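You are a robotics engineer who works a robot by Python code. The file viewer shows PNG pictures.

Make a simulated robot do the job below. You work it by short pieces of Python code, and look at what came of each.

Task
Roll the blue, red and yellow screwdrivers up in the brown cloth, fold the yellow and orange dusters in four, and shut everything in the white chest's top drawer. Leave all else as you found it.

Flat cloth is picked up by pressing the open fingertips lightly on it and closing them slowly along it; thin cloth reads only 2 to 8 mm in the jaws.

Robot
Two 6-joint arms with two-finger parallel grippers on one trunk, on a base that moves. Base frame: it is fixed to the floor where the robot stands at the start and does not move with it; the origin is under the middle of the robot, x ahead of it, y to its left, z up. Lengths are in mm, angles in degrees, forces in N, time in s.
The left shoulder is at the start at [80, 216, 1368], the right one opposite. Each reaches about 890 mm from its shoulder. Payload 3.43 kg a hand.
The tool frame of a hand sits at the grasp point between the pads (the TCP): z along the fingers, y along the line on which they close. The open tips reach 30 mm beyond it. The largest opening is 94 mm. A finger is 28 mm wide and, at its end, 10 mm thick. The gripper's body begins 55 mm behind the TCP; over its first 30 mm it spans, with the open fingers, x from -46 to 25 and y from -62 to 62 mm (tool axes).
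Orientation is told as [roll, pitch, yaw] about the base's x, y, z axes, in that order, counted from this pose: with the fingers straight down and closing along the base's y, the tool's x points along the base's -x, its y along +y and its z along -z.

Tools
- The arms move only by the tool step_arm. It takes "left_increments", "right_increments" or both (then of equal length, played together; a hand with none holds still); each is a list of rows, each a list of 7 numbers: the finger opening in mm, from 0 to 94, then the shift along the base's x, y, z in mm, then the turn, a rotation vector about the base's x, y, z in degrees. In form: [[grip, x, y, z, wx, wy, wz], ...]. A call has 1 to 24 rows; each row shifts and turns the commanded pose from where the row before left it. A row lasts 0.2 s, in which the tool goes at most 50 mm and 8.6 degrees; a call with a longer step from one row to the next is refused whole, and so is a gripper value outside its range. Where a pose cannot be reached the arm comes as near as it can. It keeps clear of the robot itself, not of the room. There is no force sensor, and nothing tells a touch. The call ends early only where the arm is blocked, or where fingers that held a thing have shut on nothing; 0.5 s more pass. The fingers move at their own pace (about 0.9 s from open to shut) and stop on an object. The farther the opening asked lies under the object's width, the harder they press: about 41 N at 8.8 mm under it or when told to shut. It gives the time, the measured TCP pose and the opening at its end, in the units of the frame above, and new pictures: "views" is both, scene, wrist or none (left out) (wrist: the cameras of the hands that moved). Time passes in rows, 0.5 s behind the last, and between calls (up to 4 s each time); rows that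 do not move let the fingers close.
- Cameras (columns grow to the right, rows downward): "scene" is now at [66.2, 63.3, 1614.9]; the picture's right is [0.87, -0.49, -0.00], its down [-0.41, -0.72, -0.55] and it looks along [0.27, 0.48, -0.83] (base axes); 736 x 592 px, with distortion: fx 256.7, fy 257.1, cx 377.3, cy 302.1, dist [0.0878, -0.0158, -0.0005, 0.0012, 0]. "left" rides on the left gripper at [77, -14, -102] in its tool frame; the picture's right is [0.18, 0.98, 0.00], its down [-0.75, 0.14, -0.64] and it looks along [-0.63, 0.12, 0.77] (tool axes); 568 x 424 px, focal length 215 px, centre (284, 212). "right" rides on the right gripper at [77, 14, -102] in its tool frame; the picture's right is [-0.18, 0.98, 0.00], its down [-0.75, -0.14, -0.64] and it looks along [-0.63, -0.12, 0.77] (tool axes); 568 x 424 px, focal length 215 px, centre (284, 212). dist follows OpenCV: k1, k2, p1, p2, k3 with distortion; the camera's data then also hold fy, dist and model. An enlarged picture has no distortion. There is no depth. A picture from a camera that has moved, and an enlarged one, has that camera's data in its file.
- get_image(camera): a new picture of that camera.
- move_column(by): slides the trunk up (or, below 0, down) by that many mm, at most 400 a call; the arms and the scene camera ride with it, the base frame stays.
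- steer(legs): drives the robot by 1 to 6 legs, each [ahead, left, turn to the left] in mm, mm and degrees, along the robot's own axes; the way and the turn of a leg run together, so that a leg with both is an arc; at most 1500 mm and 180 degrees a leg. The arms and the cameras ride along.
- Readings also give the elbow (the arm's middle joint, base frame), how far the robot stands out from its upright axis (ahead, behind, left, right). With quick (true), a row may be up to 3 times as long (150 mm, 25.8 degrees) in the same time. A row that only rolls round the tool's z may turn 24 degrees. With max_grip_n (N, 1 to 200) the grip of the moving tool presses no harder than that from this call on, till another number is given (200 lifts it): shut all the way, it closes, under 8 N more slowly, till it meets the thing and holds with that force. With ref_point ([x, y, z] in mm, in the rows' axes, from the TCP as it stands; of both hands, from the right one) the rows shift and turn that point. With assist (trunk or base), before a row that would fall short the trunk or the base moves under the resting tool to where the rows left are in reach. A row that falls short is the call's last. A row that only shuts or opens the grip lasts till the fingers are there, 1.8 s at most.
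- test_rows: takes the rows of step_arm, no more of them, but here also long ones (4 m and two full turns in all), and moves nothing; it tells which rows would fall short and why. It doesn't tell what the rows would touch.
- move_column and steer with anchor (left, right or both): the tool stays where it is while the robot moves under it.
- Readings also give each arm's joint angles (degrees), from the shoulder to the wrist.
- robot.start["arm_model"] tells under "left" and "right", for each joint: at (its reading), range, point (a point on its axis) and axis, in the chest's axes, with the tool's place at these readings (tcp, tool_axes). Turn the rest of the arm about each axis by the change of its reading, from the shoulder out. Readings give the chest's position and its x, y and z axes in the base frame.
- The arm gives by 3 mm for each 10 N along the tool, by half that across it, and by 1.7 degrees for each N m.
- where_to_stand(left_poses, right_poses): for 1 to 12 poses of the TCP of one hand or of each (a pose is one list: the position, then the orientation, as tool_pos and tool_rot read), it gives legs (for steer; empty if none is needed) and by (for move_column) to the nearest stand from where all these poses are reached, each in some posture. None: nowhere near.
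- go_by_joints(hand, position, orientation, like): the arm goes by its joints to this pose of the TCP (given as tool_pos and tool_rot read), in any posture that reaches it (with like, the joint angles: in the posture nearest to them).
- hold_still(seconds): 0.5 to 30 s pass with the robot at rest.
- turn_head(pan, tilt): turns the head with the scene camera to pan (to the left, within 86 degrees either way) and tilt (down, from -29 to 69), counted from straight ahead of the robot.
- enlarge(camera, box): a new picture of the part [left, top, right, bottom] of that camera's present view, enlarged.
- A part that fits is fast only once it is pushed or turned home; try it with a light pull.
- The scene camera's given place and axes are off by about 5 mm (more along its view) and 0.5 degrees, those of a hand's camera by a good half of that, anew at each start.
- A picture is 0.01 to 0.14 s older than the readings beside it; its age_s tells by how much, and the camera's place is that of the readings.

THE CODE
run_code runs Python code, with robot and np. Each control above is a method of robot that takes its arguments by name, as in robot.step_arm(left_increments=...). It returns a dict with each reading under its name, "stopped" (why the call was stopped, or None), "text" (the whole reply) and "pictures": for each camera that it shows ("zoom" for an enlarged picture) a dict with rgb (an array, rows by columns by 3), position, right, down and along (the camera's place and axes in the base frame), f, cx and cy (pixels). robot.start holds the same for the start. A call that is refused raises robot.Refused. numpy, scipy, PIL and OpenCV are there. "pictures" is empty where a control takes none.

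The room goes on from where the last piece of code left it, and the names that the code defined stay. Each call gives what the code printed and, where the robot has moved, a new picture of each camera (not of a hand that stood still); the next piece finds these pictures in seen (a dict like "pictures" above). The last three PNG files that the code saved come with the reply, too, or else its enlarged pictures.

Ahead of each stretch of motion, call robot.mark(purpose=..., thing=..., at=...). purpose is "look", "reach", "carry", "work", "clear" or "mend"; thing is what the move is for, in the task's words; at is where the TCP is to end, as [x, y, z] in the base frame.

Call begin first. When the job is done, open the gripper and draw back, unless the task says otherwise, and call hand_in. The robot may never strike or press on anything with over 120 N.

Request:
begin()

```text
The code runs in /workdir/runs/start0.
t: 0.0
left_tool_pos: [432.8, 448.7, 915.7]
left_tool_rot: [0.0, 0.1, 0.1]
left_finger_gap: 94.0
left_joint angles: [33.4, 13.1, 0.0, 101.3, -0.1, -114.5, -33.4]
left_elbow: [179.0, 281.0, 1023.0]
right_tool_pos: [388.9, 16.0, 857.6]
right_tool_rot: [0.0, 0.1, -0.1]
right_finger_gap: 94.0
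right_joint angles: [-36.8, 5.4, 0.0, 100.7, 0.1, -106.1, 36.9]
right_elbow: [137.0, -173.0, 1011.0]
trunk travel left (down, up): [-699.0, 141.0]
robot x, y, heading: [1.2, -0.1, 0.4]
stands out: [490.0, 400.0, 510.0, 360.0]
chest position: [0.3, 0.1, 1367.8]
chest axes: [[1.0, 0.0, -0.0002], [0.0, 1.0, -0.0001], [0.0002, 0.0001, 1.0]]
head pan, tilt: [60.4, 56.3]
at 0 s; pictures: scene, right, left
```

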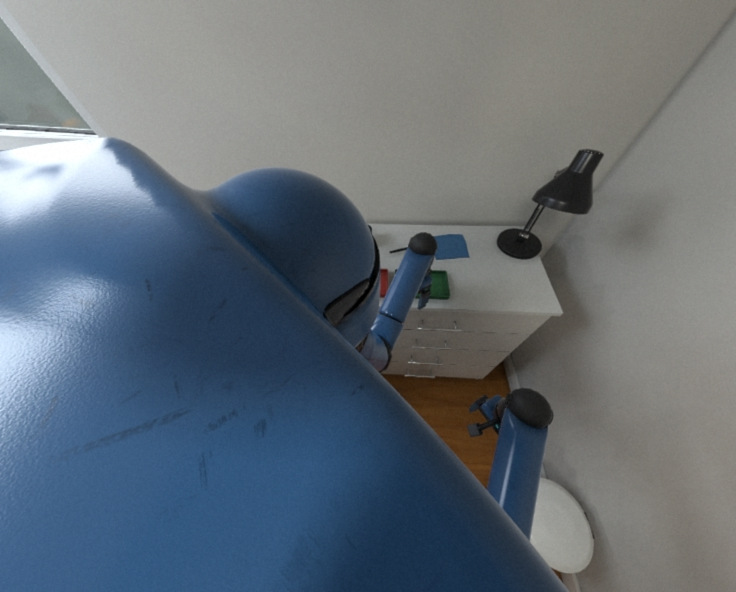

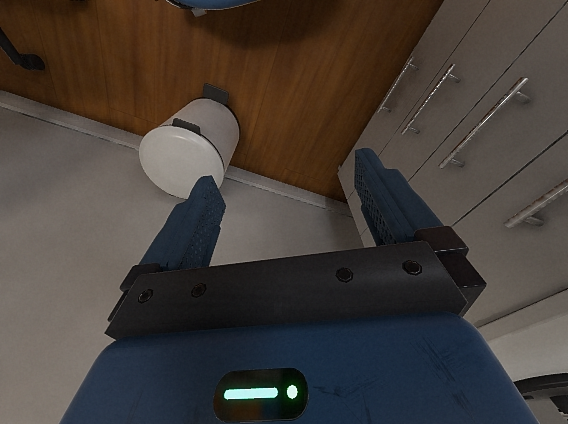

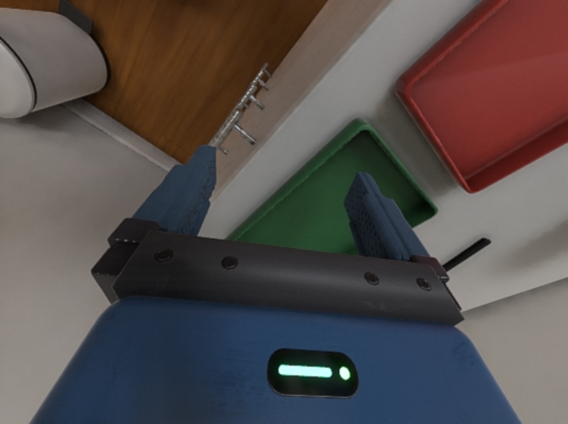

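```python
import json
for k,v in robot.start.items():
    if k not in ('pictures',): print(k, ':', v)
for k,p in robot.start['pictures'].items():
    print(k,{a:b for a,b in p.items() if a!='rgb'})
from PIL import Image
import os
print(os.getcwd(), os.listdir('.'))
```

```text
stopped : None
text : t: 0.0
left_tool_pos: [432.8, 448.7, 915.7]
left_tool_rot: [0.0, 0.1, 0.1]
left_finger_gap: 94.0
left_joint angles: [33.4, 13.1, 0.0, 101.3, -0.1, -114.5, -33.4]
left_elbow: [179.0, 281.0, 1023.0]
right_tool_pos: [388.9, 16.0, 857.6]
right_tool_rot: [0.0, 0.1, -0.1]
right_finger_gap: 94.0
right_joint angles: [-36.8, 5.4, 0.0, 100.7, 0.1, -106.1, 36.9]
right_elbow: [137.0, -173.0, 1011.0]
trunk travel left (down, up): [-699.0, 141.0]
robot x, y, heading: [1.2, -0.1, 0.4]
stands out: [490.0, 400.0, 510.0, 360.0]
chest position: [0.3, 0.1, 1367.8]
chest axes: [[1.0, 0.0, -0.0002], [0.0, 1.0, -0.0001], [0.0002, 0.0001, 1.0]]
head pan, tilt: [60.4, 56.3]
t : 0.0
left_tool_pos : [432.8, 448.7, 915.7]
left_tool_rot : [0.0, 0.1, 0.1]
left_finger_gap : 94.0
left_joint angles : [33.4, 13.1, 0.0, 101.3, -0.1, -114.5, -33.4]
left_elbow : [179.0, 281.0, 1023.0]
right_tool_pos : [388.9, 16.0, 857.6]
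right_tool_rot : [0.0, 0.1, -0.1]
right_finger_gap : 94.0
right_joint angles : [-36.8, 5.4, 0.0, 100.7, 0.1, -106.1, 36.9]
right_elbow : [137.0, -173.0, 1011.0]
trunk travel left (down, up) : [-699.0, 141.0]
robot x, y, heading : [1.2, -0.1, 0.4]
stands out : [490.0, 400.0, 510.0, 360.0]
chest position : [0.3, 0.1, 1367.8]
chest axes : [[1.0, 0.0, -0.0002], [0.0, 1.0, -0.0001], [0.0002, 0.0001, 1.0]]
head pan, tilt : [60.4, 56.3]
arm_model : {'left': {'at': [33.41, 13.13, 0.0, 101.29, -0.1, -114.47, -33.39], 'range': [[-107.0, 107.0], [-66.0, 124.0], [0.0, 0.0], [2.0, 147.0], [-164.0, 164.0], [-115.0, 115.0], [-172.0, 172.0]], 'point': [[79.7, 215.5, 102.1], [79.8, 215.5, 0.2], [100.4, 229.1, -105.6], [178.6, 280.7, -344.3], [268.6, 340.1, -336.0], [432.7, 448.4, -246.7], [432.6, 448.4, -316.7]], 'axis': [[-0.0002, -0.0001, 1.0], [0.5507, -0.8347, 0.0], [0.0, 0.0, 0.0], [0.5507, -0.8347, 0.0], [-0.76, -0.5014, -0.4136], [0.5512, -0.8343, -0.0015], [0.0015, -0.0008, 1.0]], 'slides': [False, False, False, False, False, False, False], 'tcp': [432.4, 448.5, -451.7], 'tool_axes': [[-1.0, -0.0012, 0.0015], [-0.0012, 1.0, 0.0008], [-0.0015, 0.0008, -1.0]]}, 'right': {'at': [-36.83, 5.37, 0.0, 100.68, 0.06, -106.13, 36.9], 'range': [[-107.0, 107.0], [-66.0, 124.0], [0.0, 0.0], [2.0, 147.0], [-164.0, 164.0], [-115.0, 115.0], [-172.0, 172.0]], 'point': [[79.7, -215.8, 102.1], [79.8, -215.8, 0.2], [87.9, -209.6, -108.0], [136.5, -173.3, -357.2], [222.8, -108.6, -364.6], [388.9, 15.8, -304.8], [388.8, 15.8, -374.8]], 'axis': [[0.0002, 0.0001, -1.0], [0.5995, -0.8004, 0.0], [0.0, 0.0, 0.0], [0.5995, -0.8004, 0.0], [0.7691, 0.5761, 0.2768], [0.5997, -0.8002, -0.0009], [-0.0014, 0.0001, -1.0]], 'slides': [False, False, False, False, False, False, False], 'tcp': [388.6, 15.8, -509.8], 'tool_axes':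 [[-1.0, 0.0009, 0.0014], [0.0009, 1.0, 0.0001], [-0.0014, 0.0001, -1.0]]}}
scene {'position': array([  66.2,   63.3, 1614.9]), 'right': array([ 8.696e-01, -4.938e-01, -1.000e-04]), 'down': array([-0.4111, -0.7238, -0.5542]), 'along': array([ 0.2736,  0.4819, -0.8324]), 'f': 256.7, 'cx': 377.3, 'cy': 302.1, 'fy': 257.1, 'dist': array([ 0.0878, -0.0158, -0.0005,  0.0012,  0.    ]), 'model': 'radial', 'age_s': 0.018}
right {'position': array([311.4,  30.3, 959.3]), 'right': array([ 0.1844,  0.9828, -0.0013]), 'down': array([ 0.7552, -0.1409,  0.6401]), 'along': array([ 0.629 , -0.1191, -0.7683]), 'f': 214.9, 'cx': 284.0, 'cy': 212.0, 'age_s': 0.02}
left {'position': array([ 355.6,  434.5, 1018. ]), 'right': array([-1.855e-01,  9.826e-01,  2.000e-04]), 'down': array([0.755 , 0.1424, 0.6401]), 'along': array([ 0.6289,  0.1189, -0.7683]), 'f': 214.9, 'cx': 284.0, 'cy': 212.0, 'age_s': 0.041}
/workdir/runs/start0 ['now.json', '.link', '.new', '.mark', '.shown', 'printed.txt', 'pics']
at 0 s; pictures: none, as the robot has not moved
```

```python
import cv2
from PIL import Image
def save(p,name,scale=1):
    im=Image.fromarray(p['rgb'] if isinstance(p,dict) else p)
    if scale!=1: im=im.resize((int(im.width*scale),int(im.height*scale)),Image.LANCZOS)
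    im.save(name)
robot.mark(purpose='look',thing='the room, cloths and screwdrivers',at=[389,16,858])
P={}
r=robot.turn_head(pan=0,tilt=35); P['a']=r['pictures']['scene']; save(P['a'],'a.png')
r=robot.turn_head(pan=-75,tilt=30); P['b']=r['pictures']['scene']; save(P['b'],'b.png')
print(r['text'])
```

```text
t: 3.6
left_tool_pos: [432.8, 448.7, 915.7]
left_tool_rot: [0.0, 0.1, 0.1]
left_finger_gap: 94.0
left_joint angles: [33.4, 13.1, 0.0, 101.3, -0.1, -114.5, -33.4]
left_elbow: [179.0, 281.0, 1023.0]
right_tool_pos: [388.9, 16.0, 857.7]
right_tool_rot: [0.0, 0.1, -0.1]
right_finger_gap: 94.0
right_joint angles: [-36.8, 5.4, 0.0, 100.7, 0.1, -106.1, 36.9]
right_elbow: [137.0, -173.0, 1011.0]
trunk travel left (down, up): [-699.0, 141.0]
robot x, y, heading: [1.2, -0.1, 0.4]
stands out: [490.0, 400.0, 510.0, 360.0]
chest position: [0.2, 0.1, 1367.8]
chest axes: [[1.0, 0.0, -0.0002], [0.0, 1.0, -0.0001], [0.0002, 0.0001, 1.0]]
head pan, tilt: [-75.0, 30.1]
at 4 s; pictures: scene, a.png, b.png
```

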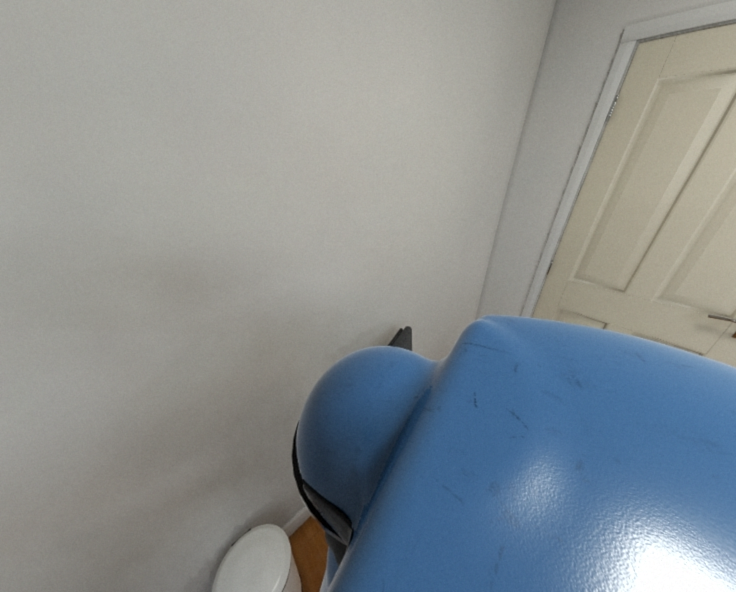

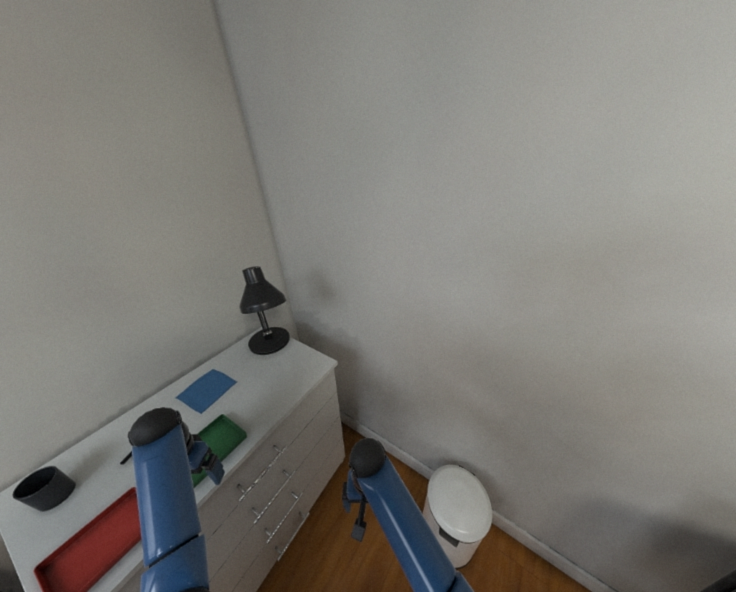

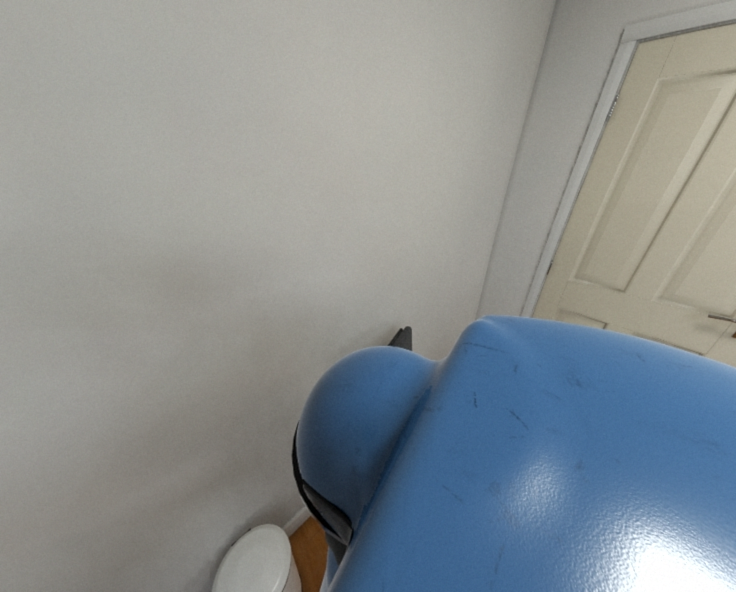

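```python
r=robot.turn_head(pan=86,tilt=15); P['c']=r['pictures']['scene']; save(P['c'],'c.png',1.5)
for k in P: print(k,{a:b for a,b in P[k].items() if a!='rgb'})
```

```text
a {'position': array([1.2140e+02, 1.0000e-01, 1.6459e+03]), 'right': array([ 4.e-04, -1.e+00,  1.e-04]), 'down': array([-5.724e-01, -3.000e-04, -8.200e-01]), 'along': array([ 8.200e-01,  3.000e-04, -5.724e-01]), 'f': 256.7, 'cx': 377.3, 'cy': 302.1, 'fy': 257.1, 'dist': array([ 0.0878, -0.0158, -0.0005,  0.0012,  0.    ]), 'model': 'radial', 'age_s': 0.044}
b {'position': array([  54.5,  -90.2, 1653.7]), 'right': array([-9.660e-01, -2.585e-01,  2.000e-04]), 'down': array([-0.1296,  0.4837, -0.8656]), 'along': array([ 0.2237, -0.8362, -0.5008]), 'f': 256.7, 'cx': 377.3, 'cy': 302.1, 'fy': 257.1, 'dist': array([ 0.0878, -0.0158, -0.0005,  0.0012,  0.    ]), 'model': 'radial', 'age_s': 0.04}
c {'position': array([  37.2,   96.7, 1678.9]), 'right': array([ 9.975e-01, -7.080e-02, -2.000e-04]), 'down': array([-0.0185, -0.2582, -0.9659]), 'along': array([ 0.0684,  0.9635, -0.2589]), 'f': 256.7, 'cx': 377.3, 'cy': 302.1, 'fy': 257.1, 'dist': array([ 0.0878, -0.0158, -0.0005,  0.0012,  0.    ]), 'model': 'radial', 'age_s': 0.032}
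at 6 s; pictures: scene, c.png
```

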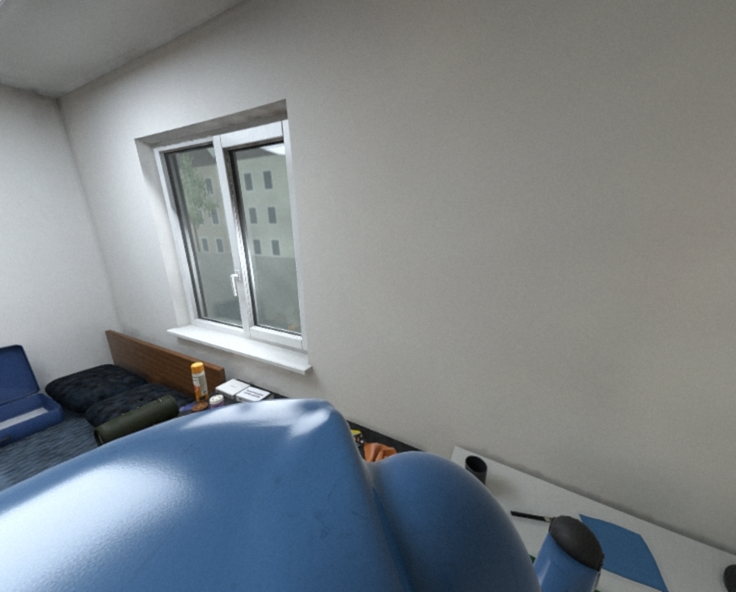

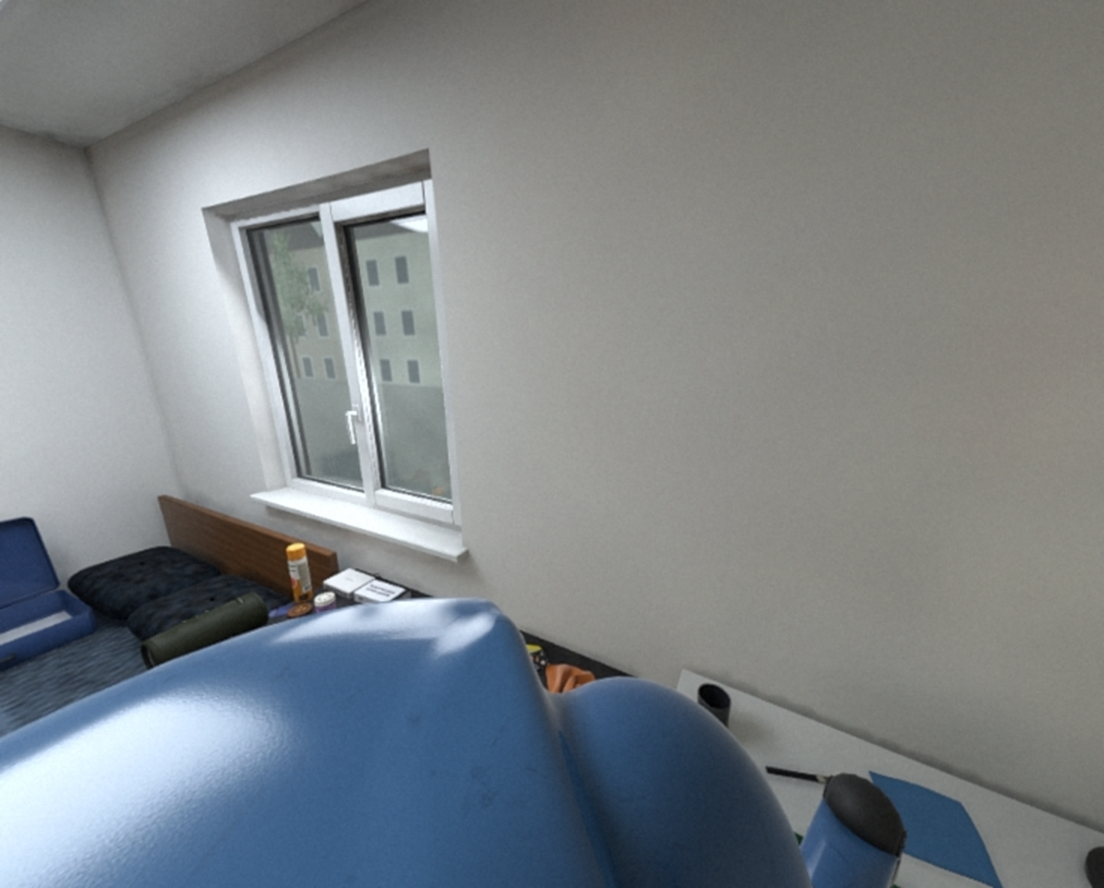

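```python
P['s']=robot.start['pictures']['scene']
def ray(p,u,v):
    f=p['f']; fy=p.get('fy',f)
    if 'dist' in p and p['dist'] is not None:
        K=np.array([[f,0,p['cx']],[0,fy,p['cy']],[0,0,1.]])
        xy=cv2.undistortPointsIter(np.array([[[u,v]]],float),K,np.array(p['dist'],float),None,None,(cv2.TERM_CRITERIA_COUNT|cv2.TERM_CRITERIA_EPS,100,1e-9))[0,0]
    else:
        xy=np.array([(u-p['cx'])/f,(v-p['cy'])/fy])
    d=xy[0]*np.array(p['right'])+xy[1]*np.array(p['down'])+np.array(p['along'])
    return np.array(p['position'],float),d/np.linalg.norm(d)
def onz(p,u,v,z):
    o,d=ray(p,u,v); return o+d*(z-o[2])/d[2]
def proj(p,X):
    X=np.atleast_2d(np.array(X,float))-np.array(p['position'])
    zc=X@np.array(p['along']); x=X@np.array(p['right'])/zc; y=X@np.array(p['down'])/zc
    if 'dist' in p and p['dist'] is not None:
        k1,k2,p1,p2,k3=p['dist']; r2=x*x+y*y
        g=1+k1*r2+k2*r2**2+k3*r2**3
        x,y=x*g+2*p1*x*y+p2*(r2+2*x*x), y*g+p1*(r2+2*y*y)+2*p2*x*y
    return np.stack([x*p['f']+p['cx'],y*p.get('fy',p['f'])+p['cy']],-1)
def tri(obs):
    A=np.zeros((3,3));b=np.zeros(3);R=[]
    for p,u,v in obs:
        o,d=ray(p,u,v);M=np.eye(3)-np.outer(d,d);A+=M;b+=M@o;R.append((o,d))
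    X=np.linalg.solve(A,b)
    return X,[round(float(np.linalg.norm(np.cross(X-o,d))),1) for o,d in R]
np.set_printoptions(precision=1,suppress=True)
s=P['s'];a=P['a']
print('chest front bottom right',onz(s,484,379,0),onz(a,345,457,0))
print('chest bottom front left..',onz(s,386,373,0),onz(a,258,590,0))
print('wall floor',onz(s,510,385,0),onz(a,420,470,0),onz(a,610,591,0))
print('corner top',tri([(s,562,314),(a,337,363)]))
for z in (780,800,820,840,860):
    print(z,onz(s,562,314,z),onz(a,337,363,z),onz(a,0,492,z),onz(P['c'],455,447,z),onz(s,386,305,z),onz(s,372,224,z))
print('bin',onz(a,458,500,300))
l=robot.start['pictures']['left']
print(tri([(l,358,119),(a,193,487)]))
print(tri([(l,490,240),(a,121,463),(s,390,252),(P['c'],511,513)]))
```

```text
chest front bottom right [888.8 175.6   0. ] [878.9 192.2   0. ]
chest bottom front left.. [378.2 501.3   0. ] [385.3 498.8   0. ]
wall floor [998.8  75.2   0. ] [ 813.5 -241.8    0. ] [ 399.4 -957.6    0. ]
corner top (array([830.7, 161. , 851.5]), [1.8, 1.8])
780 [900.2 168.7 780. ] [896.5 176.9 780. ] [ 461.5 1025.4  780. ] [ 437.6 1012.5  780. ] [363.3 518.3 780. ] [542.4 954.3 780. ]
800 [880.2 166.2 800. ] [878.6 172.9 800. ] [ 453.6 1001.7  800. ] [428.7 992.1 800. ] [356.2 507.4 800. ] [531.  932.9 800. ]
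820 [860.2 163.6 820. ] [860.7 168.8 820. ] [445.8 978.  820. ] [419.8 971.8 820. ] [349.1 496.5 820. ] [519.6 911.6 820. ]
840 [840.2 161.1 840. ] [842.8 164.7 840. ] [437.9 954.3 840. ] [410.9 951.4 840. ] [341.9 485.6 840. ] [508.2 890.3 840. ]
860 [820.3 158.6 860. ] [824.9 160.6 860. ] [430.1 930.7 860. ] [402. 931. 860.] [334.8 474.7 860. ] [496.8 868.9 860. ]
bin [ 579.7 -342.5  300. ]
(array([407.3, 482.5, 860.7]), [19.6, 19.6])
(array([487.7, 698.7, 850. ]), [2.4, 4.4, 3.8, 3.0])
at 6 s; pictures: none, as the robot has not moved
```

```python
rr=robot.start['pictures']['right']
for uv in [(35,62),(0,35)]: print(onz(rr,*uv,30))
for uv in [(168,0),(198,12),(230,9),(265,0)]: print(onz(rr,*uv,100),onz(rr,*uv,250))
print('bin pedal',onz(rr,216,85,30))
z=robot.enlarge(camera='right',box=[0,0,300,224])
save(z['pictures']['zoom'],'z1.png')
z=robot.enlarge(camera='scene',box=[140,330,440,520])
save(z['pictures']['zoom'],'z2.png')
print(z['text'])
```

```text
[ 225.8 -857.6   30. ]
[ 141.4 -904.8   30. ]
[ 179.  -283.3  100. ] [ 202.1 -228.6  250. ]
[ 218.4 -210.   100. ] [ 234.6 -168.   250. ]
[ 229.6 -115.5  100. ] [243.9 -90.1 250. ]
[230.2 -10.8 100. ] [244.3  -3.7 250. ]
bin pedal [ 412.2 -250.9   30. ]
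2.56 times; it has an f, cx and cy of its own
at 6 s; pictures: z1.png, z2.png
```

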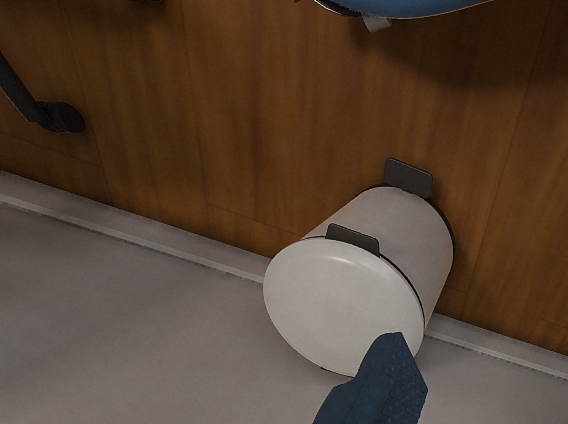

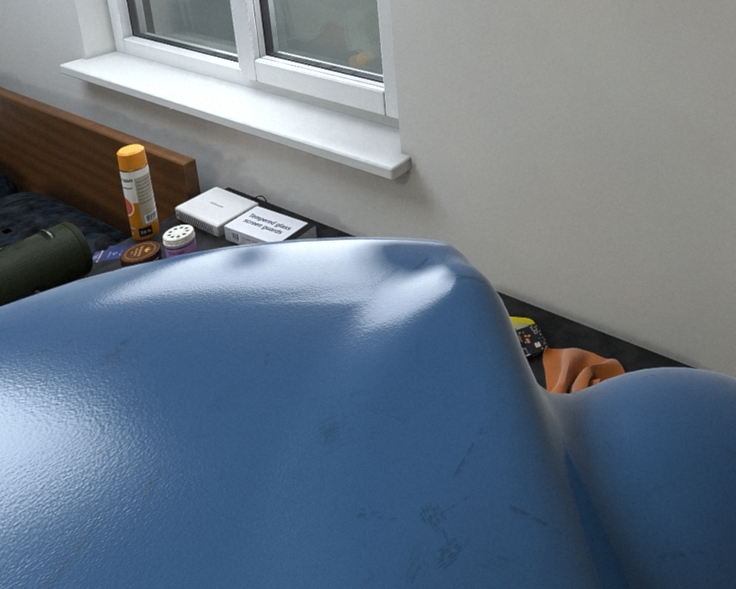

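```python
robot.mark(purpose='reach',thing='the table with the cloths and screwdrivers',at=[-545,302,1035])
r=robot.move_column(by=120)
r=robot.turn_head(pan=10,tilt=40)
r=robot.steer(legs=[[0,0,105]])
print(r['text'])
P['d']=r['pictures']['scene']; save(P['d'],'d.png',1.6)
```

```text
t: 15.1
left_tool_pos: [-548.2, 297.5, 1035.9]
left_tool_rot: [0.0, 0.1, 105.5]
left_finger_gap: 94.0
left_joint angles: [33.4, 13.2, 0.0, 101.3, -0.1, -114.6, -33.4]
left_elbow: [-319.0, 98.1, 1143.0]
right_tool_pos: [-119.1, 370.6, 977.8]
right_tool_rot: [0.0, 0.1, 105.4]
right_finger_gap: 94.0
right_joint angles: [-36.8, 5.4, 0.0, 100.8, 0.0, -106.3, 36.9]
right_elbow: [130.0, 178.0, 1130.0]
trunk travel left (down, up): [-819.0, 21.0]
robot x, y, heading: [2.3, 0.2, 105.5]
stands out: [490.0, 390.0, 510.0, 360.0]
chest position: [-0.4, 0.1, 1487.2]
chest axes: [[-0.2665, 0.9638, -0.0001], [-0.9638, -0.2665, -0.0003], [-0.0003, 0.0, 1.0]]
head pan, tilt: [10.0, 40.0]
at 15 s; pictures: scene, right, left, d.png
```

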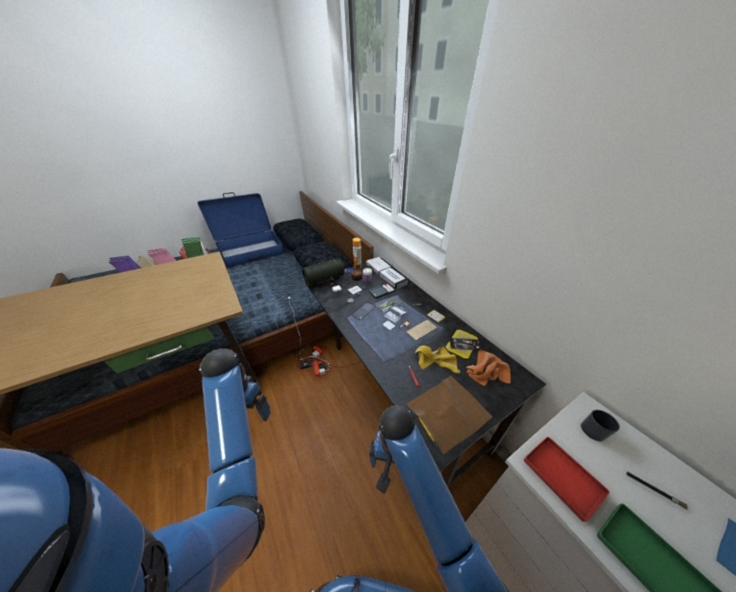

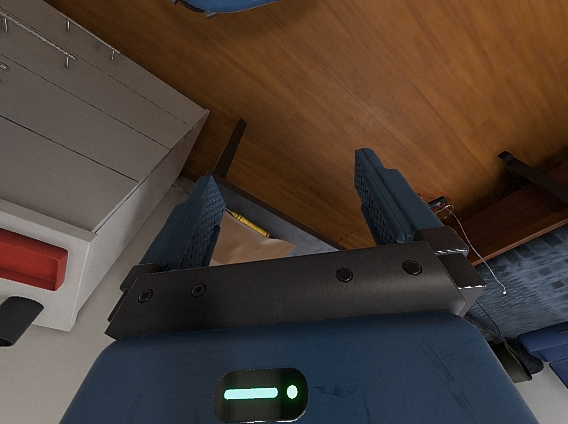

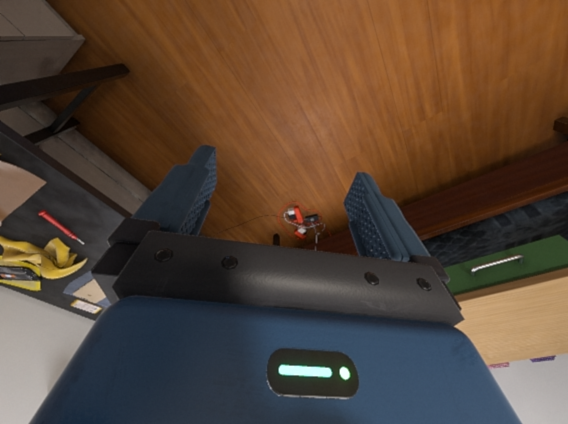

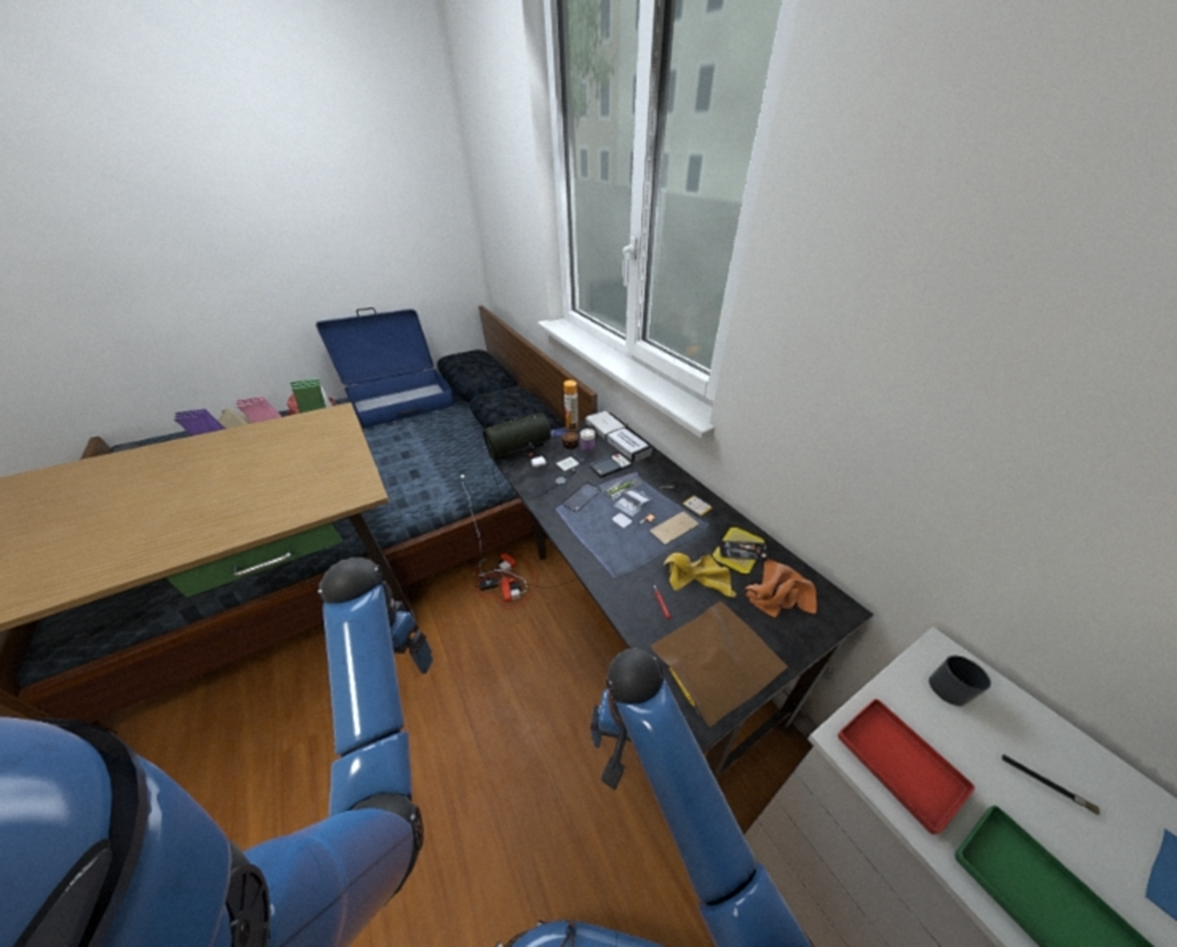

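```python
Z={}
def zoom(cam,box,name,scale=1):
    z=robot.enlarge(camera=cam,box=box)['pictures']['zoom']; Z[name]=z; save(z,name+'.png',scale); return z
zoom('scene',[390,315,550,465],'z1',1.5)
zoom('scene',[300,230,460,370],'z2',1.5)
zoom('scene',[480,380,736,592],'z3',1.3)
print({a:b for a,b in Z['z1'].items() if a!='rgb'},Z['z1']['rgb'].shape)
```

```text
{'position': array([ -46.2,  108.2, 1757.3]), 'right': array([0.9, 0.4, 0. ]), 'down': array([ 0.3, -0.6, -0.8]), 'along': array([-0.3,  0.7, -0.6]), 'f': 1039.6, 'cx': 5.9, 'cy': -50.7, 'age_s': 0.038} (589, 736, 3)
at 15 s; pictures: z1.png, z2.png, z3.png
```

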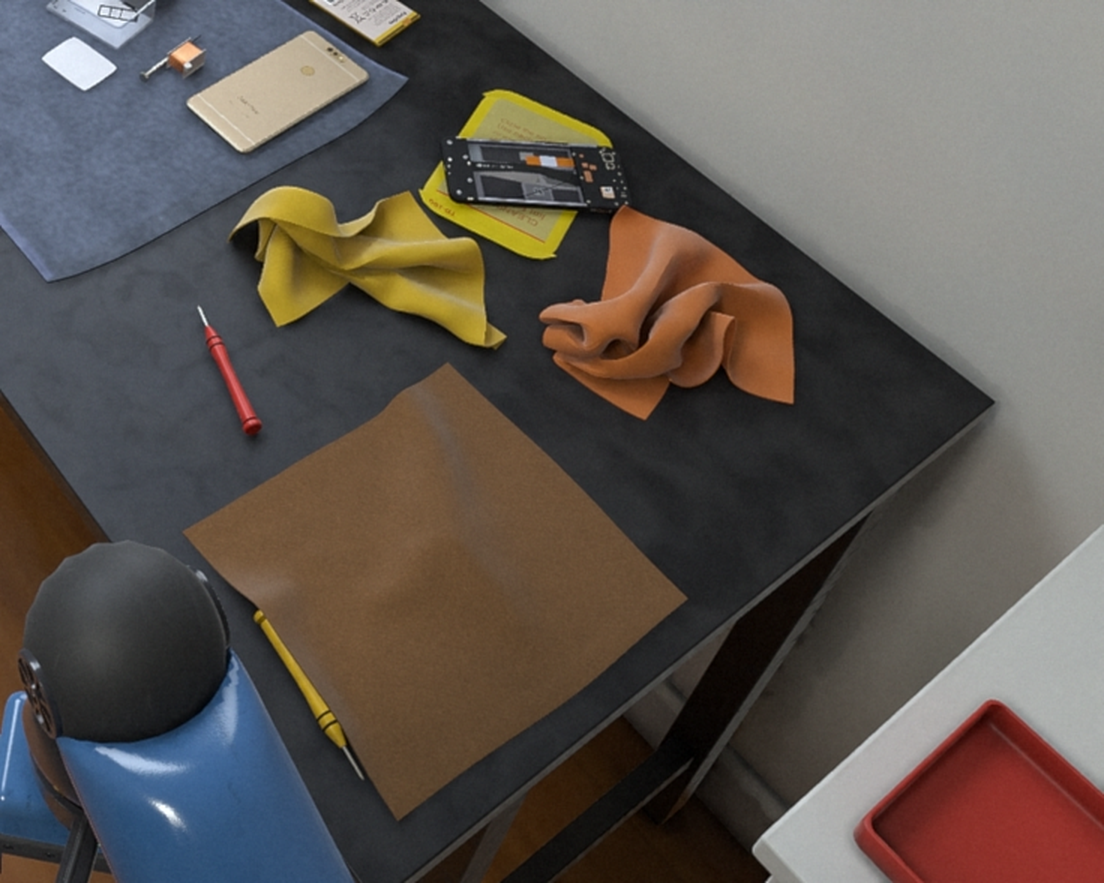

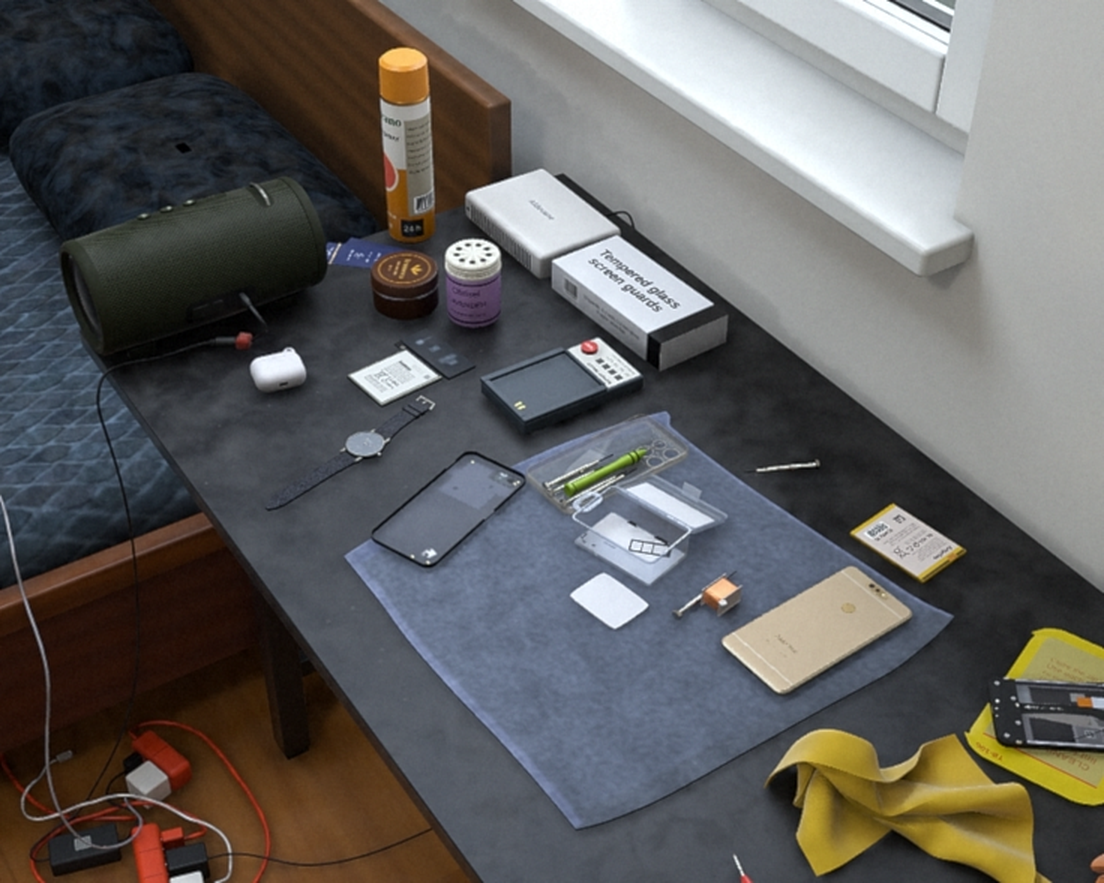

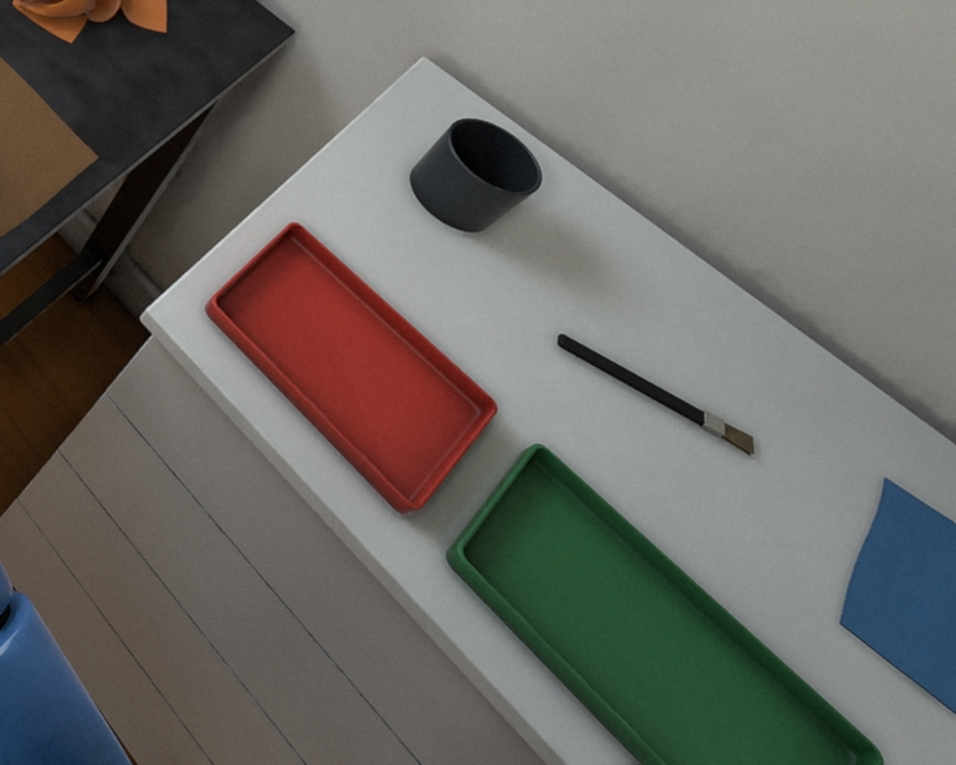

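```python
d=P['d']; z1=Z['z1']; z2=Z['z2']; L=seen['left']; R=seen['right']
P['dL']=L;P['dR']=R
k=1/1.5
print('red tip',tri([(z1,199*k,307*k),(L,83,244)]))
print('red end',tri([(z1,254*k,430*k),(L,40,212)]))
print('brown corner',tri([(z1,185*k,532*k),(L,47,181),(R,294,244)]))
print('yellow end',tri([(z1,258*k,615*k),(R,269,235)]))
zoom('right',[180,160,330,280],'z1r',1.5)
zoom('left',[0,130,160,320],'z1l',1.5)
```

```text
red tip (array([-229.8,  832.3,  760.9]), [3.4, 3.4])
red end (array([-156.2,  746.2,  764.4]), [2.5, 2.5])
brown corner (array([-171.1,  661. ,  747.5]), [3.7, 1.8, 4.1])
yellow end (array([-109. ,  614. ,  769.1]), [0.0, 0.0])
at 15 s; pictures: z1r.png, z1l.png
```

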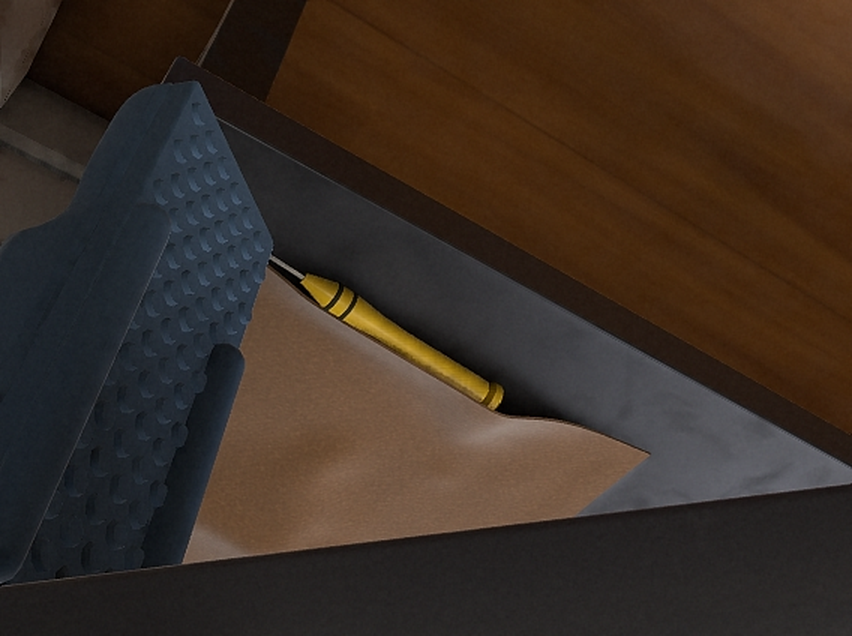

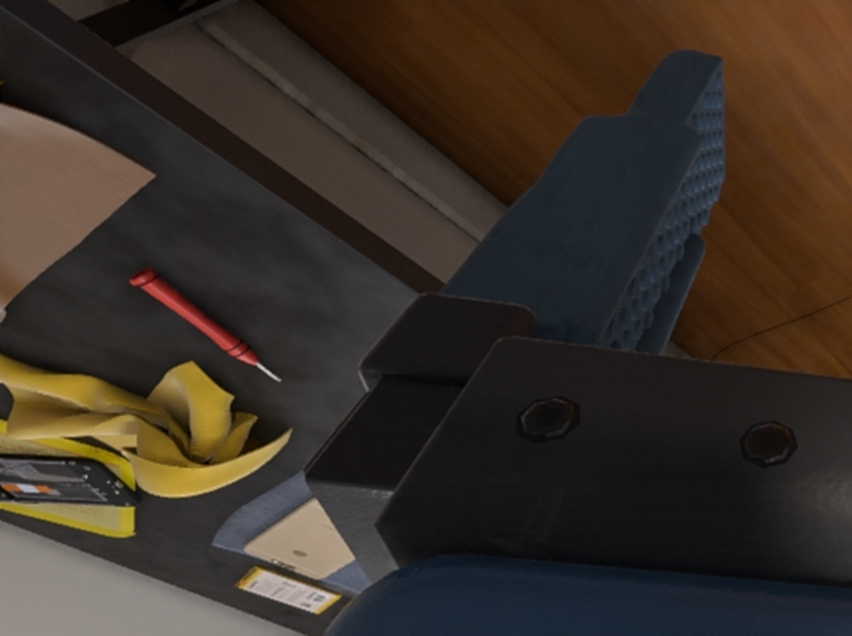

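```python
ZT=752
pts={'tbl BR':(546,384),'tbl front mid':(380,387),'tbl FL':(309,289),'tbl back':(426,294),'tbl right':(446,468)}
for n,uv in pts.items(): print(n,onz(d,*uv,ZT))
print('z1 BR',onz(z1,997*k,402*k,ZT),'z1 right',onz(z1,400*k,880*k,ZT),'front',onz(z1,0,392*k,ZT),onz(z1,108*k,540*k,ZT))
print('z2 front',onz(z2,105*k,375*k,ZT),onz(z2,478*k,880*k,ZT),'back',onz(z2,1104*k,592*k,ZT),onz(z2,728*k,315*k,ZT))
print('bed',onz(d,250,366,100),onz(d,20,447,100))
print('desk corner',tri([(d,243,312),(L,447,309)]))
for z in (750,900,1000): print(onz(d,243,312,z),onz(d,0,390,z),onz(d,220,252,z))
print('desk leg',tri([(R,503,156),(d,253,378)]),onz(R,503,156,0),onz(L,560,125,0))
print('table leg',onz(L,126,70,0),onz(R,243,121,0))
print('power',onz(d,316,368,0))
z3=Z['z3'];k3=1/1.3
print('chest',onz(z3,142*k3,318*k3,850),onz(z3,423*k3,57*k3,850),onz(z3,570*k3,765*k3,850))
```

```text
tbl BR [ 326.2 1007.4  752. ]
tbl front mid [-304.2  677.   752. ]
tbl FL [-1014.6  1117.6   752. ]
tbl back [-318.  1392.4  752. ]
tbl right [ 21.7 503.8 752. ]
z1 BR [ 329.  1008.4  752. ] z1 right [ 14.2 508.8 752. ] front [-335.7  700.9  752. ] [-219.   628.4  752. ]
z2 front [-1010.2  1113.8   752. ] [-391.   734.2  752. ] back [ -34.3 1233.8  752. ] [-475.3 1485.9  752. ]
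bed [-1444.8   790.7   100. ] [-2171.7  -129.    100. ]
desk corner (array([-1045.9,   584.9,   911.1]), [86.2, 86.2])
[-1217.7   780.6   750. ] [-1699.3    37.7   750. ] [-1902.3  1209.2   750. ]
[-1043.2   680.5   900. ] [-1453.1    48.2   900. ] [-1625.9  1045.3   900. ]
[-926.9  613.7 1000. ] [-1289.     55.2  1000. ] [-1441.7   935.9  1000. ]
desk leg (array([-1595.5,   815.3,  -229.9]), [27.7, 27.7]) [-1327.   699.     0.] [-1955.6   -73.4     0. ]
table leg [ 59.  650.2   0. ] [ 57.4 634.4   0. ]
power [-1037.8  1035.6     0. ]
chest [174.6 565.1 850. ] [407.5 942.7 850. ] [443.8 408.9 850. ]
at 15 s; pictures: none, as the robot has not moved
```

```python
from scipy.spatial.transform import Rotation as Rot
from scipy.optimize import least_squares
AM=robot.start['arm_model']
def fk(hand,q,allpts=False):
    m=AM[hand]; Rm=np.eye(3); t=np.zeros(3); pts=[]
    for i in range(7):
        ax=np.array(m['axis'][i]); pt=np.array(m['point'][i])
        pts.append(Rm@pt+t)
        if np.linalg.norm(ax)<.5: continue
        Ri=Rot.from_rotvec(ax/np.linalg.norm(ax)*np.radians(q[i]-m['at'][i])).as_matrix()
        t=t+Rm@(pt-Ri@pt); Rm=Rm@Ri
    p=Rm@np.array(m['tcp'])+t; A=Rm@np.array(m['tool_axes']).T
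    return (p,A,pts) if allpts else (p,A)
IDX=[0,1,3,4,5,6]
def ik(hand,p,A,q0=None):
    m=AM[hand]; q0=np.array(m['at'] if q0 is None else q0,float)
    lo=np.array([m['range'][i][0] for i in IDX]);hi=np.array([m['range'][i][1] for i in IDX])
    def f(x):
        q=np.zeros(7);q[IDX]=x; pp,AA=fk(hand,q)
        return np.r_[pp-p,200*Rot.from_matrix(AA@A.T).as_rotvec()]
    s=least_squares(f,np.clip(q0[IDX],lo+.01,hi-.01),bounds=(lo,hi),max_nfev=40)
    q=np.zeros(7);q[IDX]=s.x
    return q,np.linalg.norm(s.fun)
R0=np.diag([-1.,1,-1])
# planar reach, fingers down
m=AM['left']; pt=np.array(m['point'])
print('upper',np.linalg.norm(pt[3]-pt[1]),'fore',np.linalg.norm(pt[5]-pt[3]))
for cz in (1150,1200,1250,1300,1350,1400,1480):
    for z in (782,900,1050):
        ok=[x for x in range(100,800,25) if ik('left',np.array([x,216,z-cz]),R0)[1]<1]
        print(cz,z,(ok[0],ok[-1]) if ok else None,end=' | ')
    print()
```

```text
upper 364.2701332802348 fore 319.7121517865719
1150 782 (650, 725) | 1150 900 (725, 750) | 1150 1050 (750, 750) | 
1200 782 (575, 725) | 1200 900 (700, 750) | 1200 1050 (750, 750) | 
1250 782 (125, 700) | 1250 900 (675, 725) | 1250 1050 (750, 750) | 
1300 782 (100, 675) | 1300 900 (600, 725) | 1300 1050 (725, 750) | 
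1350 782 (100, 650) | 1350 900 (200, 700) | 1350 1050 (700, 750) | 
1400 782 (100, 625) | 1400 900 (100, 675) | 1400 1050 (675, 725) | 
1480 782 (100, 550) | 1480 900 (100, 650) | 1480 1050 (550, 725) |
at 15 s; pictures: none, as the robot has not moved
```

```python
TH=np.radians(58.4)
U=np.array([np.sin(TH),-np.cos(TH),0]);N=np.array([np.cos(TH),np.sin(TH),0]);ZZ=np.array([0,0,1.])
RB=np.stack([U,N,ZZ],1)   # room->base
def B(x): return RB@np.array(x,float)
def W(x): return RB.T@np.array(x,float)
robot.mark(purpose='reach',thing='the table with the cloths and screwdrivers',at=list(B([-516,509,978])))
robot.turn_head(pan=0,tilt=58)
r=robot.steer(legs=[[318,424,-47.1]])
print(r['text']); x,y,h=r['robot x, y, heading']; print(W([x,y,0]))
```

```text
t: 20.1
left_tool_pos: [-524.9, 962.5, 1035.3]
left_tool_rot: [0.0, 0.2, 58.3]
left_finger_gap: 94.0
left_joint angles: [33.4, 13.2, 0.0, 101.3, -0.1, -114.6, -33.4]
left_elbow: [-515.0, 657.0, 1143.0]
right_tool_pos: [-179.7, 697.2, 977.4]
right_tool_rot: [0.0, 0.2, 58.2]
right_finger_gap: 94.0
right_joint angles: [-36.8, 5.4, 0.0, 100.8, 0.1, -106.3, 36.9]
right_elbow: [-152.0, 382.0, 1130.0]
trunk travel left (down, up): [-819.0, 21.0]
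robot x, y, heading: [-366.2, 356.8, 58.1]
stands out: [490.0, 400.0, 510.0, 350.0]
chest position: [-370.9, 358.9, 1487.2]
chest axes: [[0.5262, 0.8504, -0.001], [-0.8504, 0.5262, -0.0008], [-0.0001, 0.0013, 1.0]]
head pan, tilt: [0.1, 57.9]
[-498.9  112.     0. ]
at 20 s; pictures: scene, right, left
```

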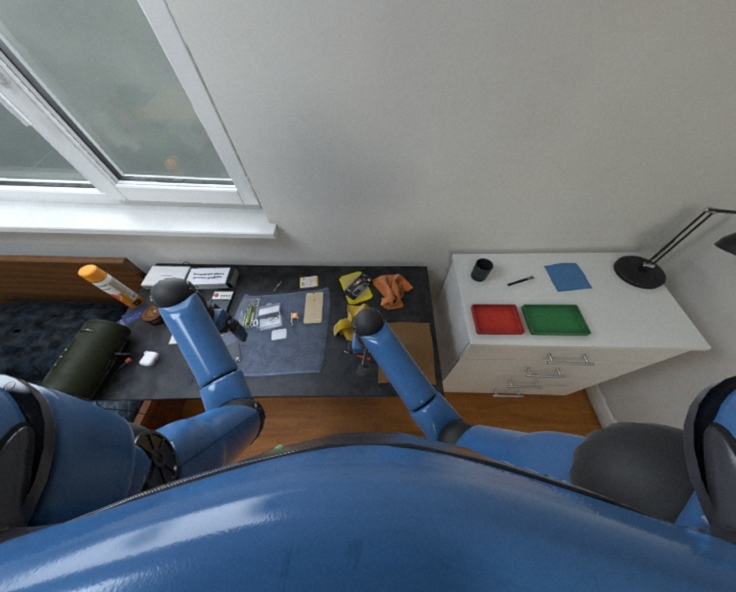

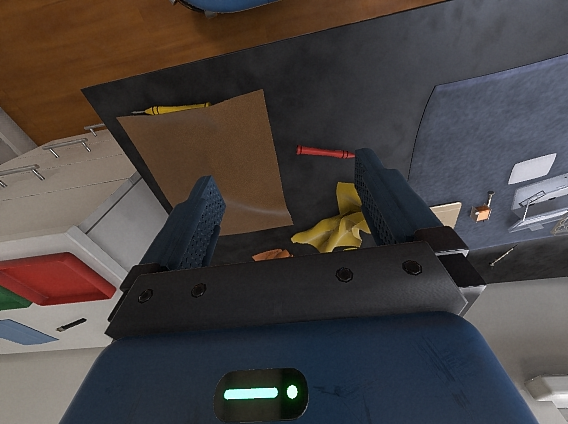

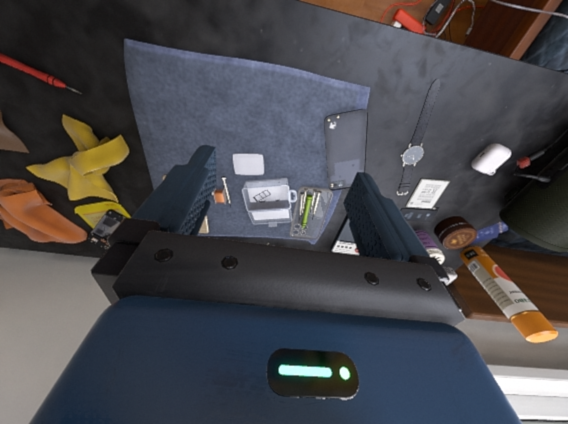

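```python
P['e']=seen['scene'];P['eR']=seen['right'];P['eL']=seen['left']
zoom('right',[70,60,370,284],'eR1',2)
zoom('scene',[310,255,470,405],'e1',1.5)
zoom('left',[200,130,380,265],'eL1',2)
```

```text
at 20 s; pictures: eR1.png, e1.png, eL1.png
```

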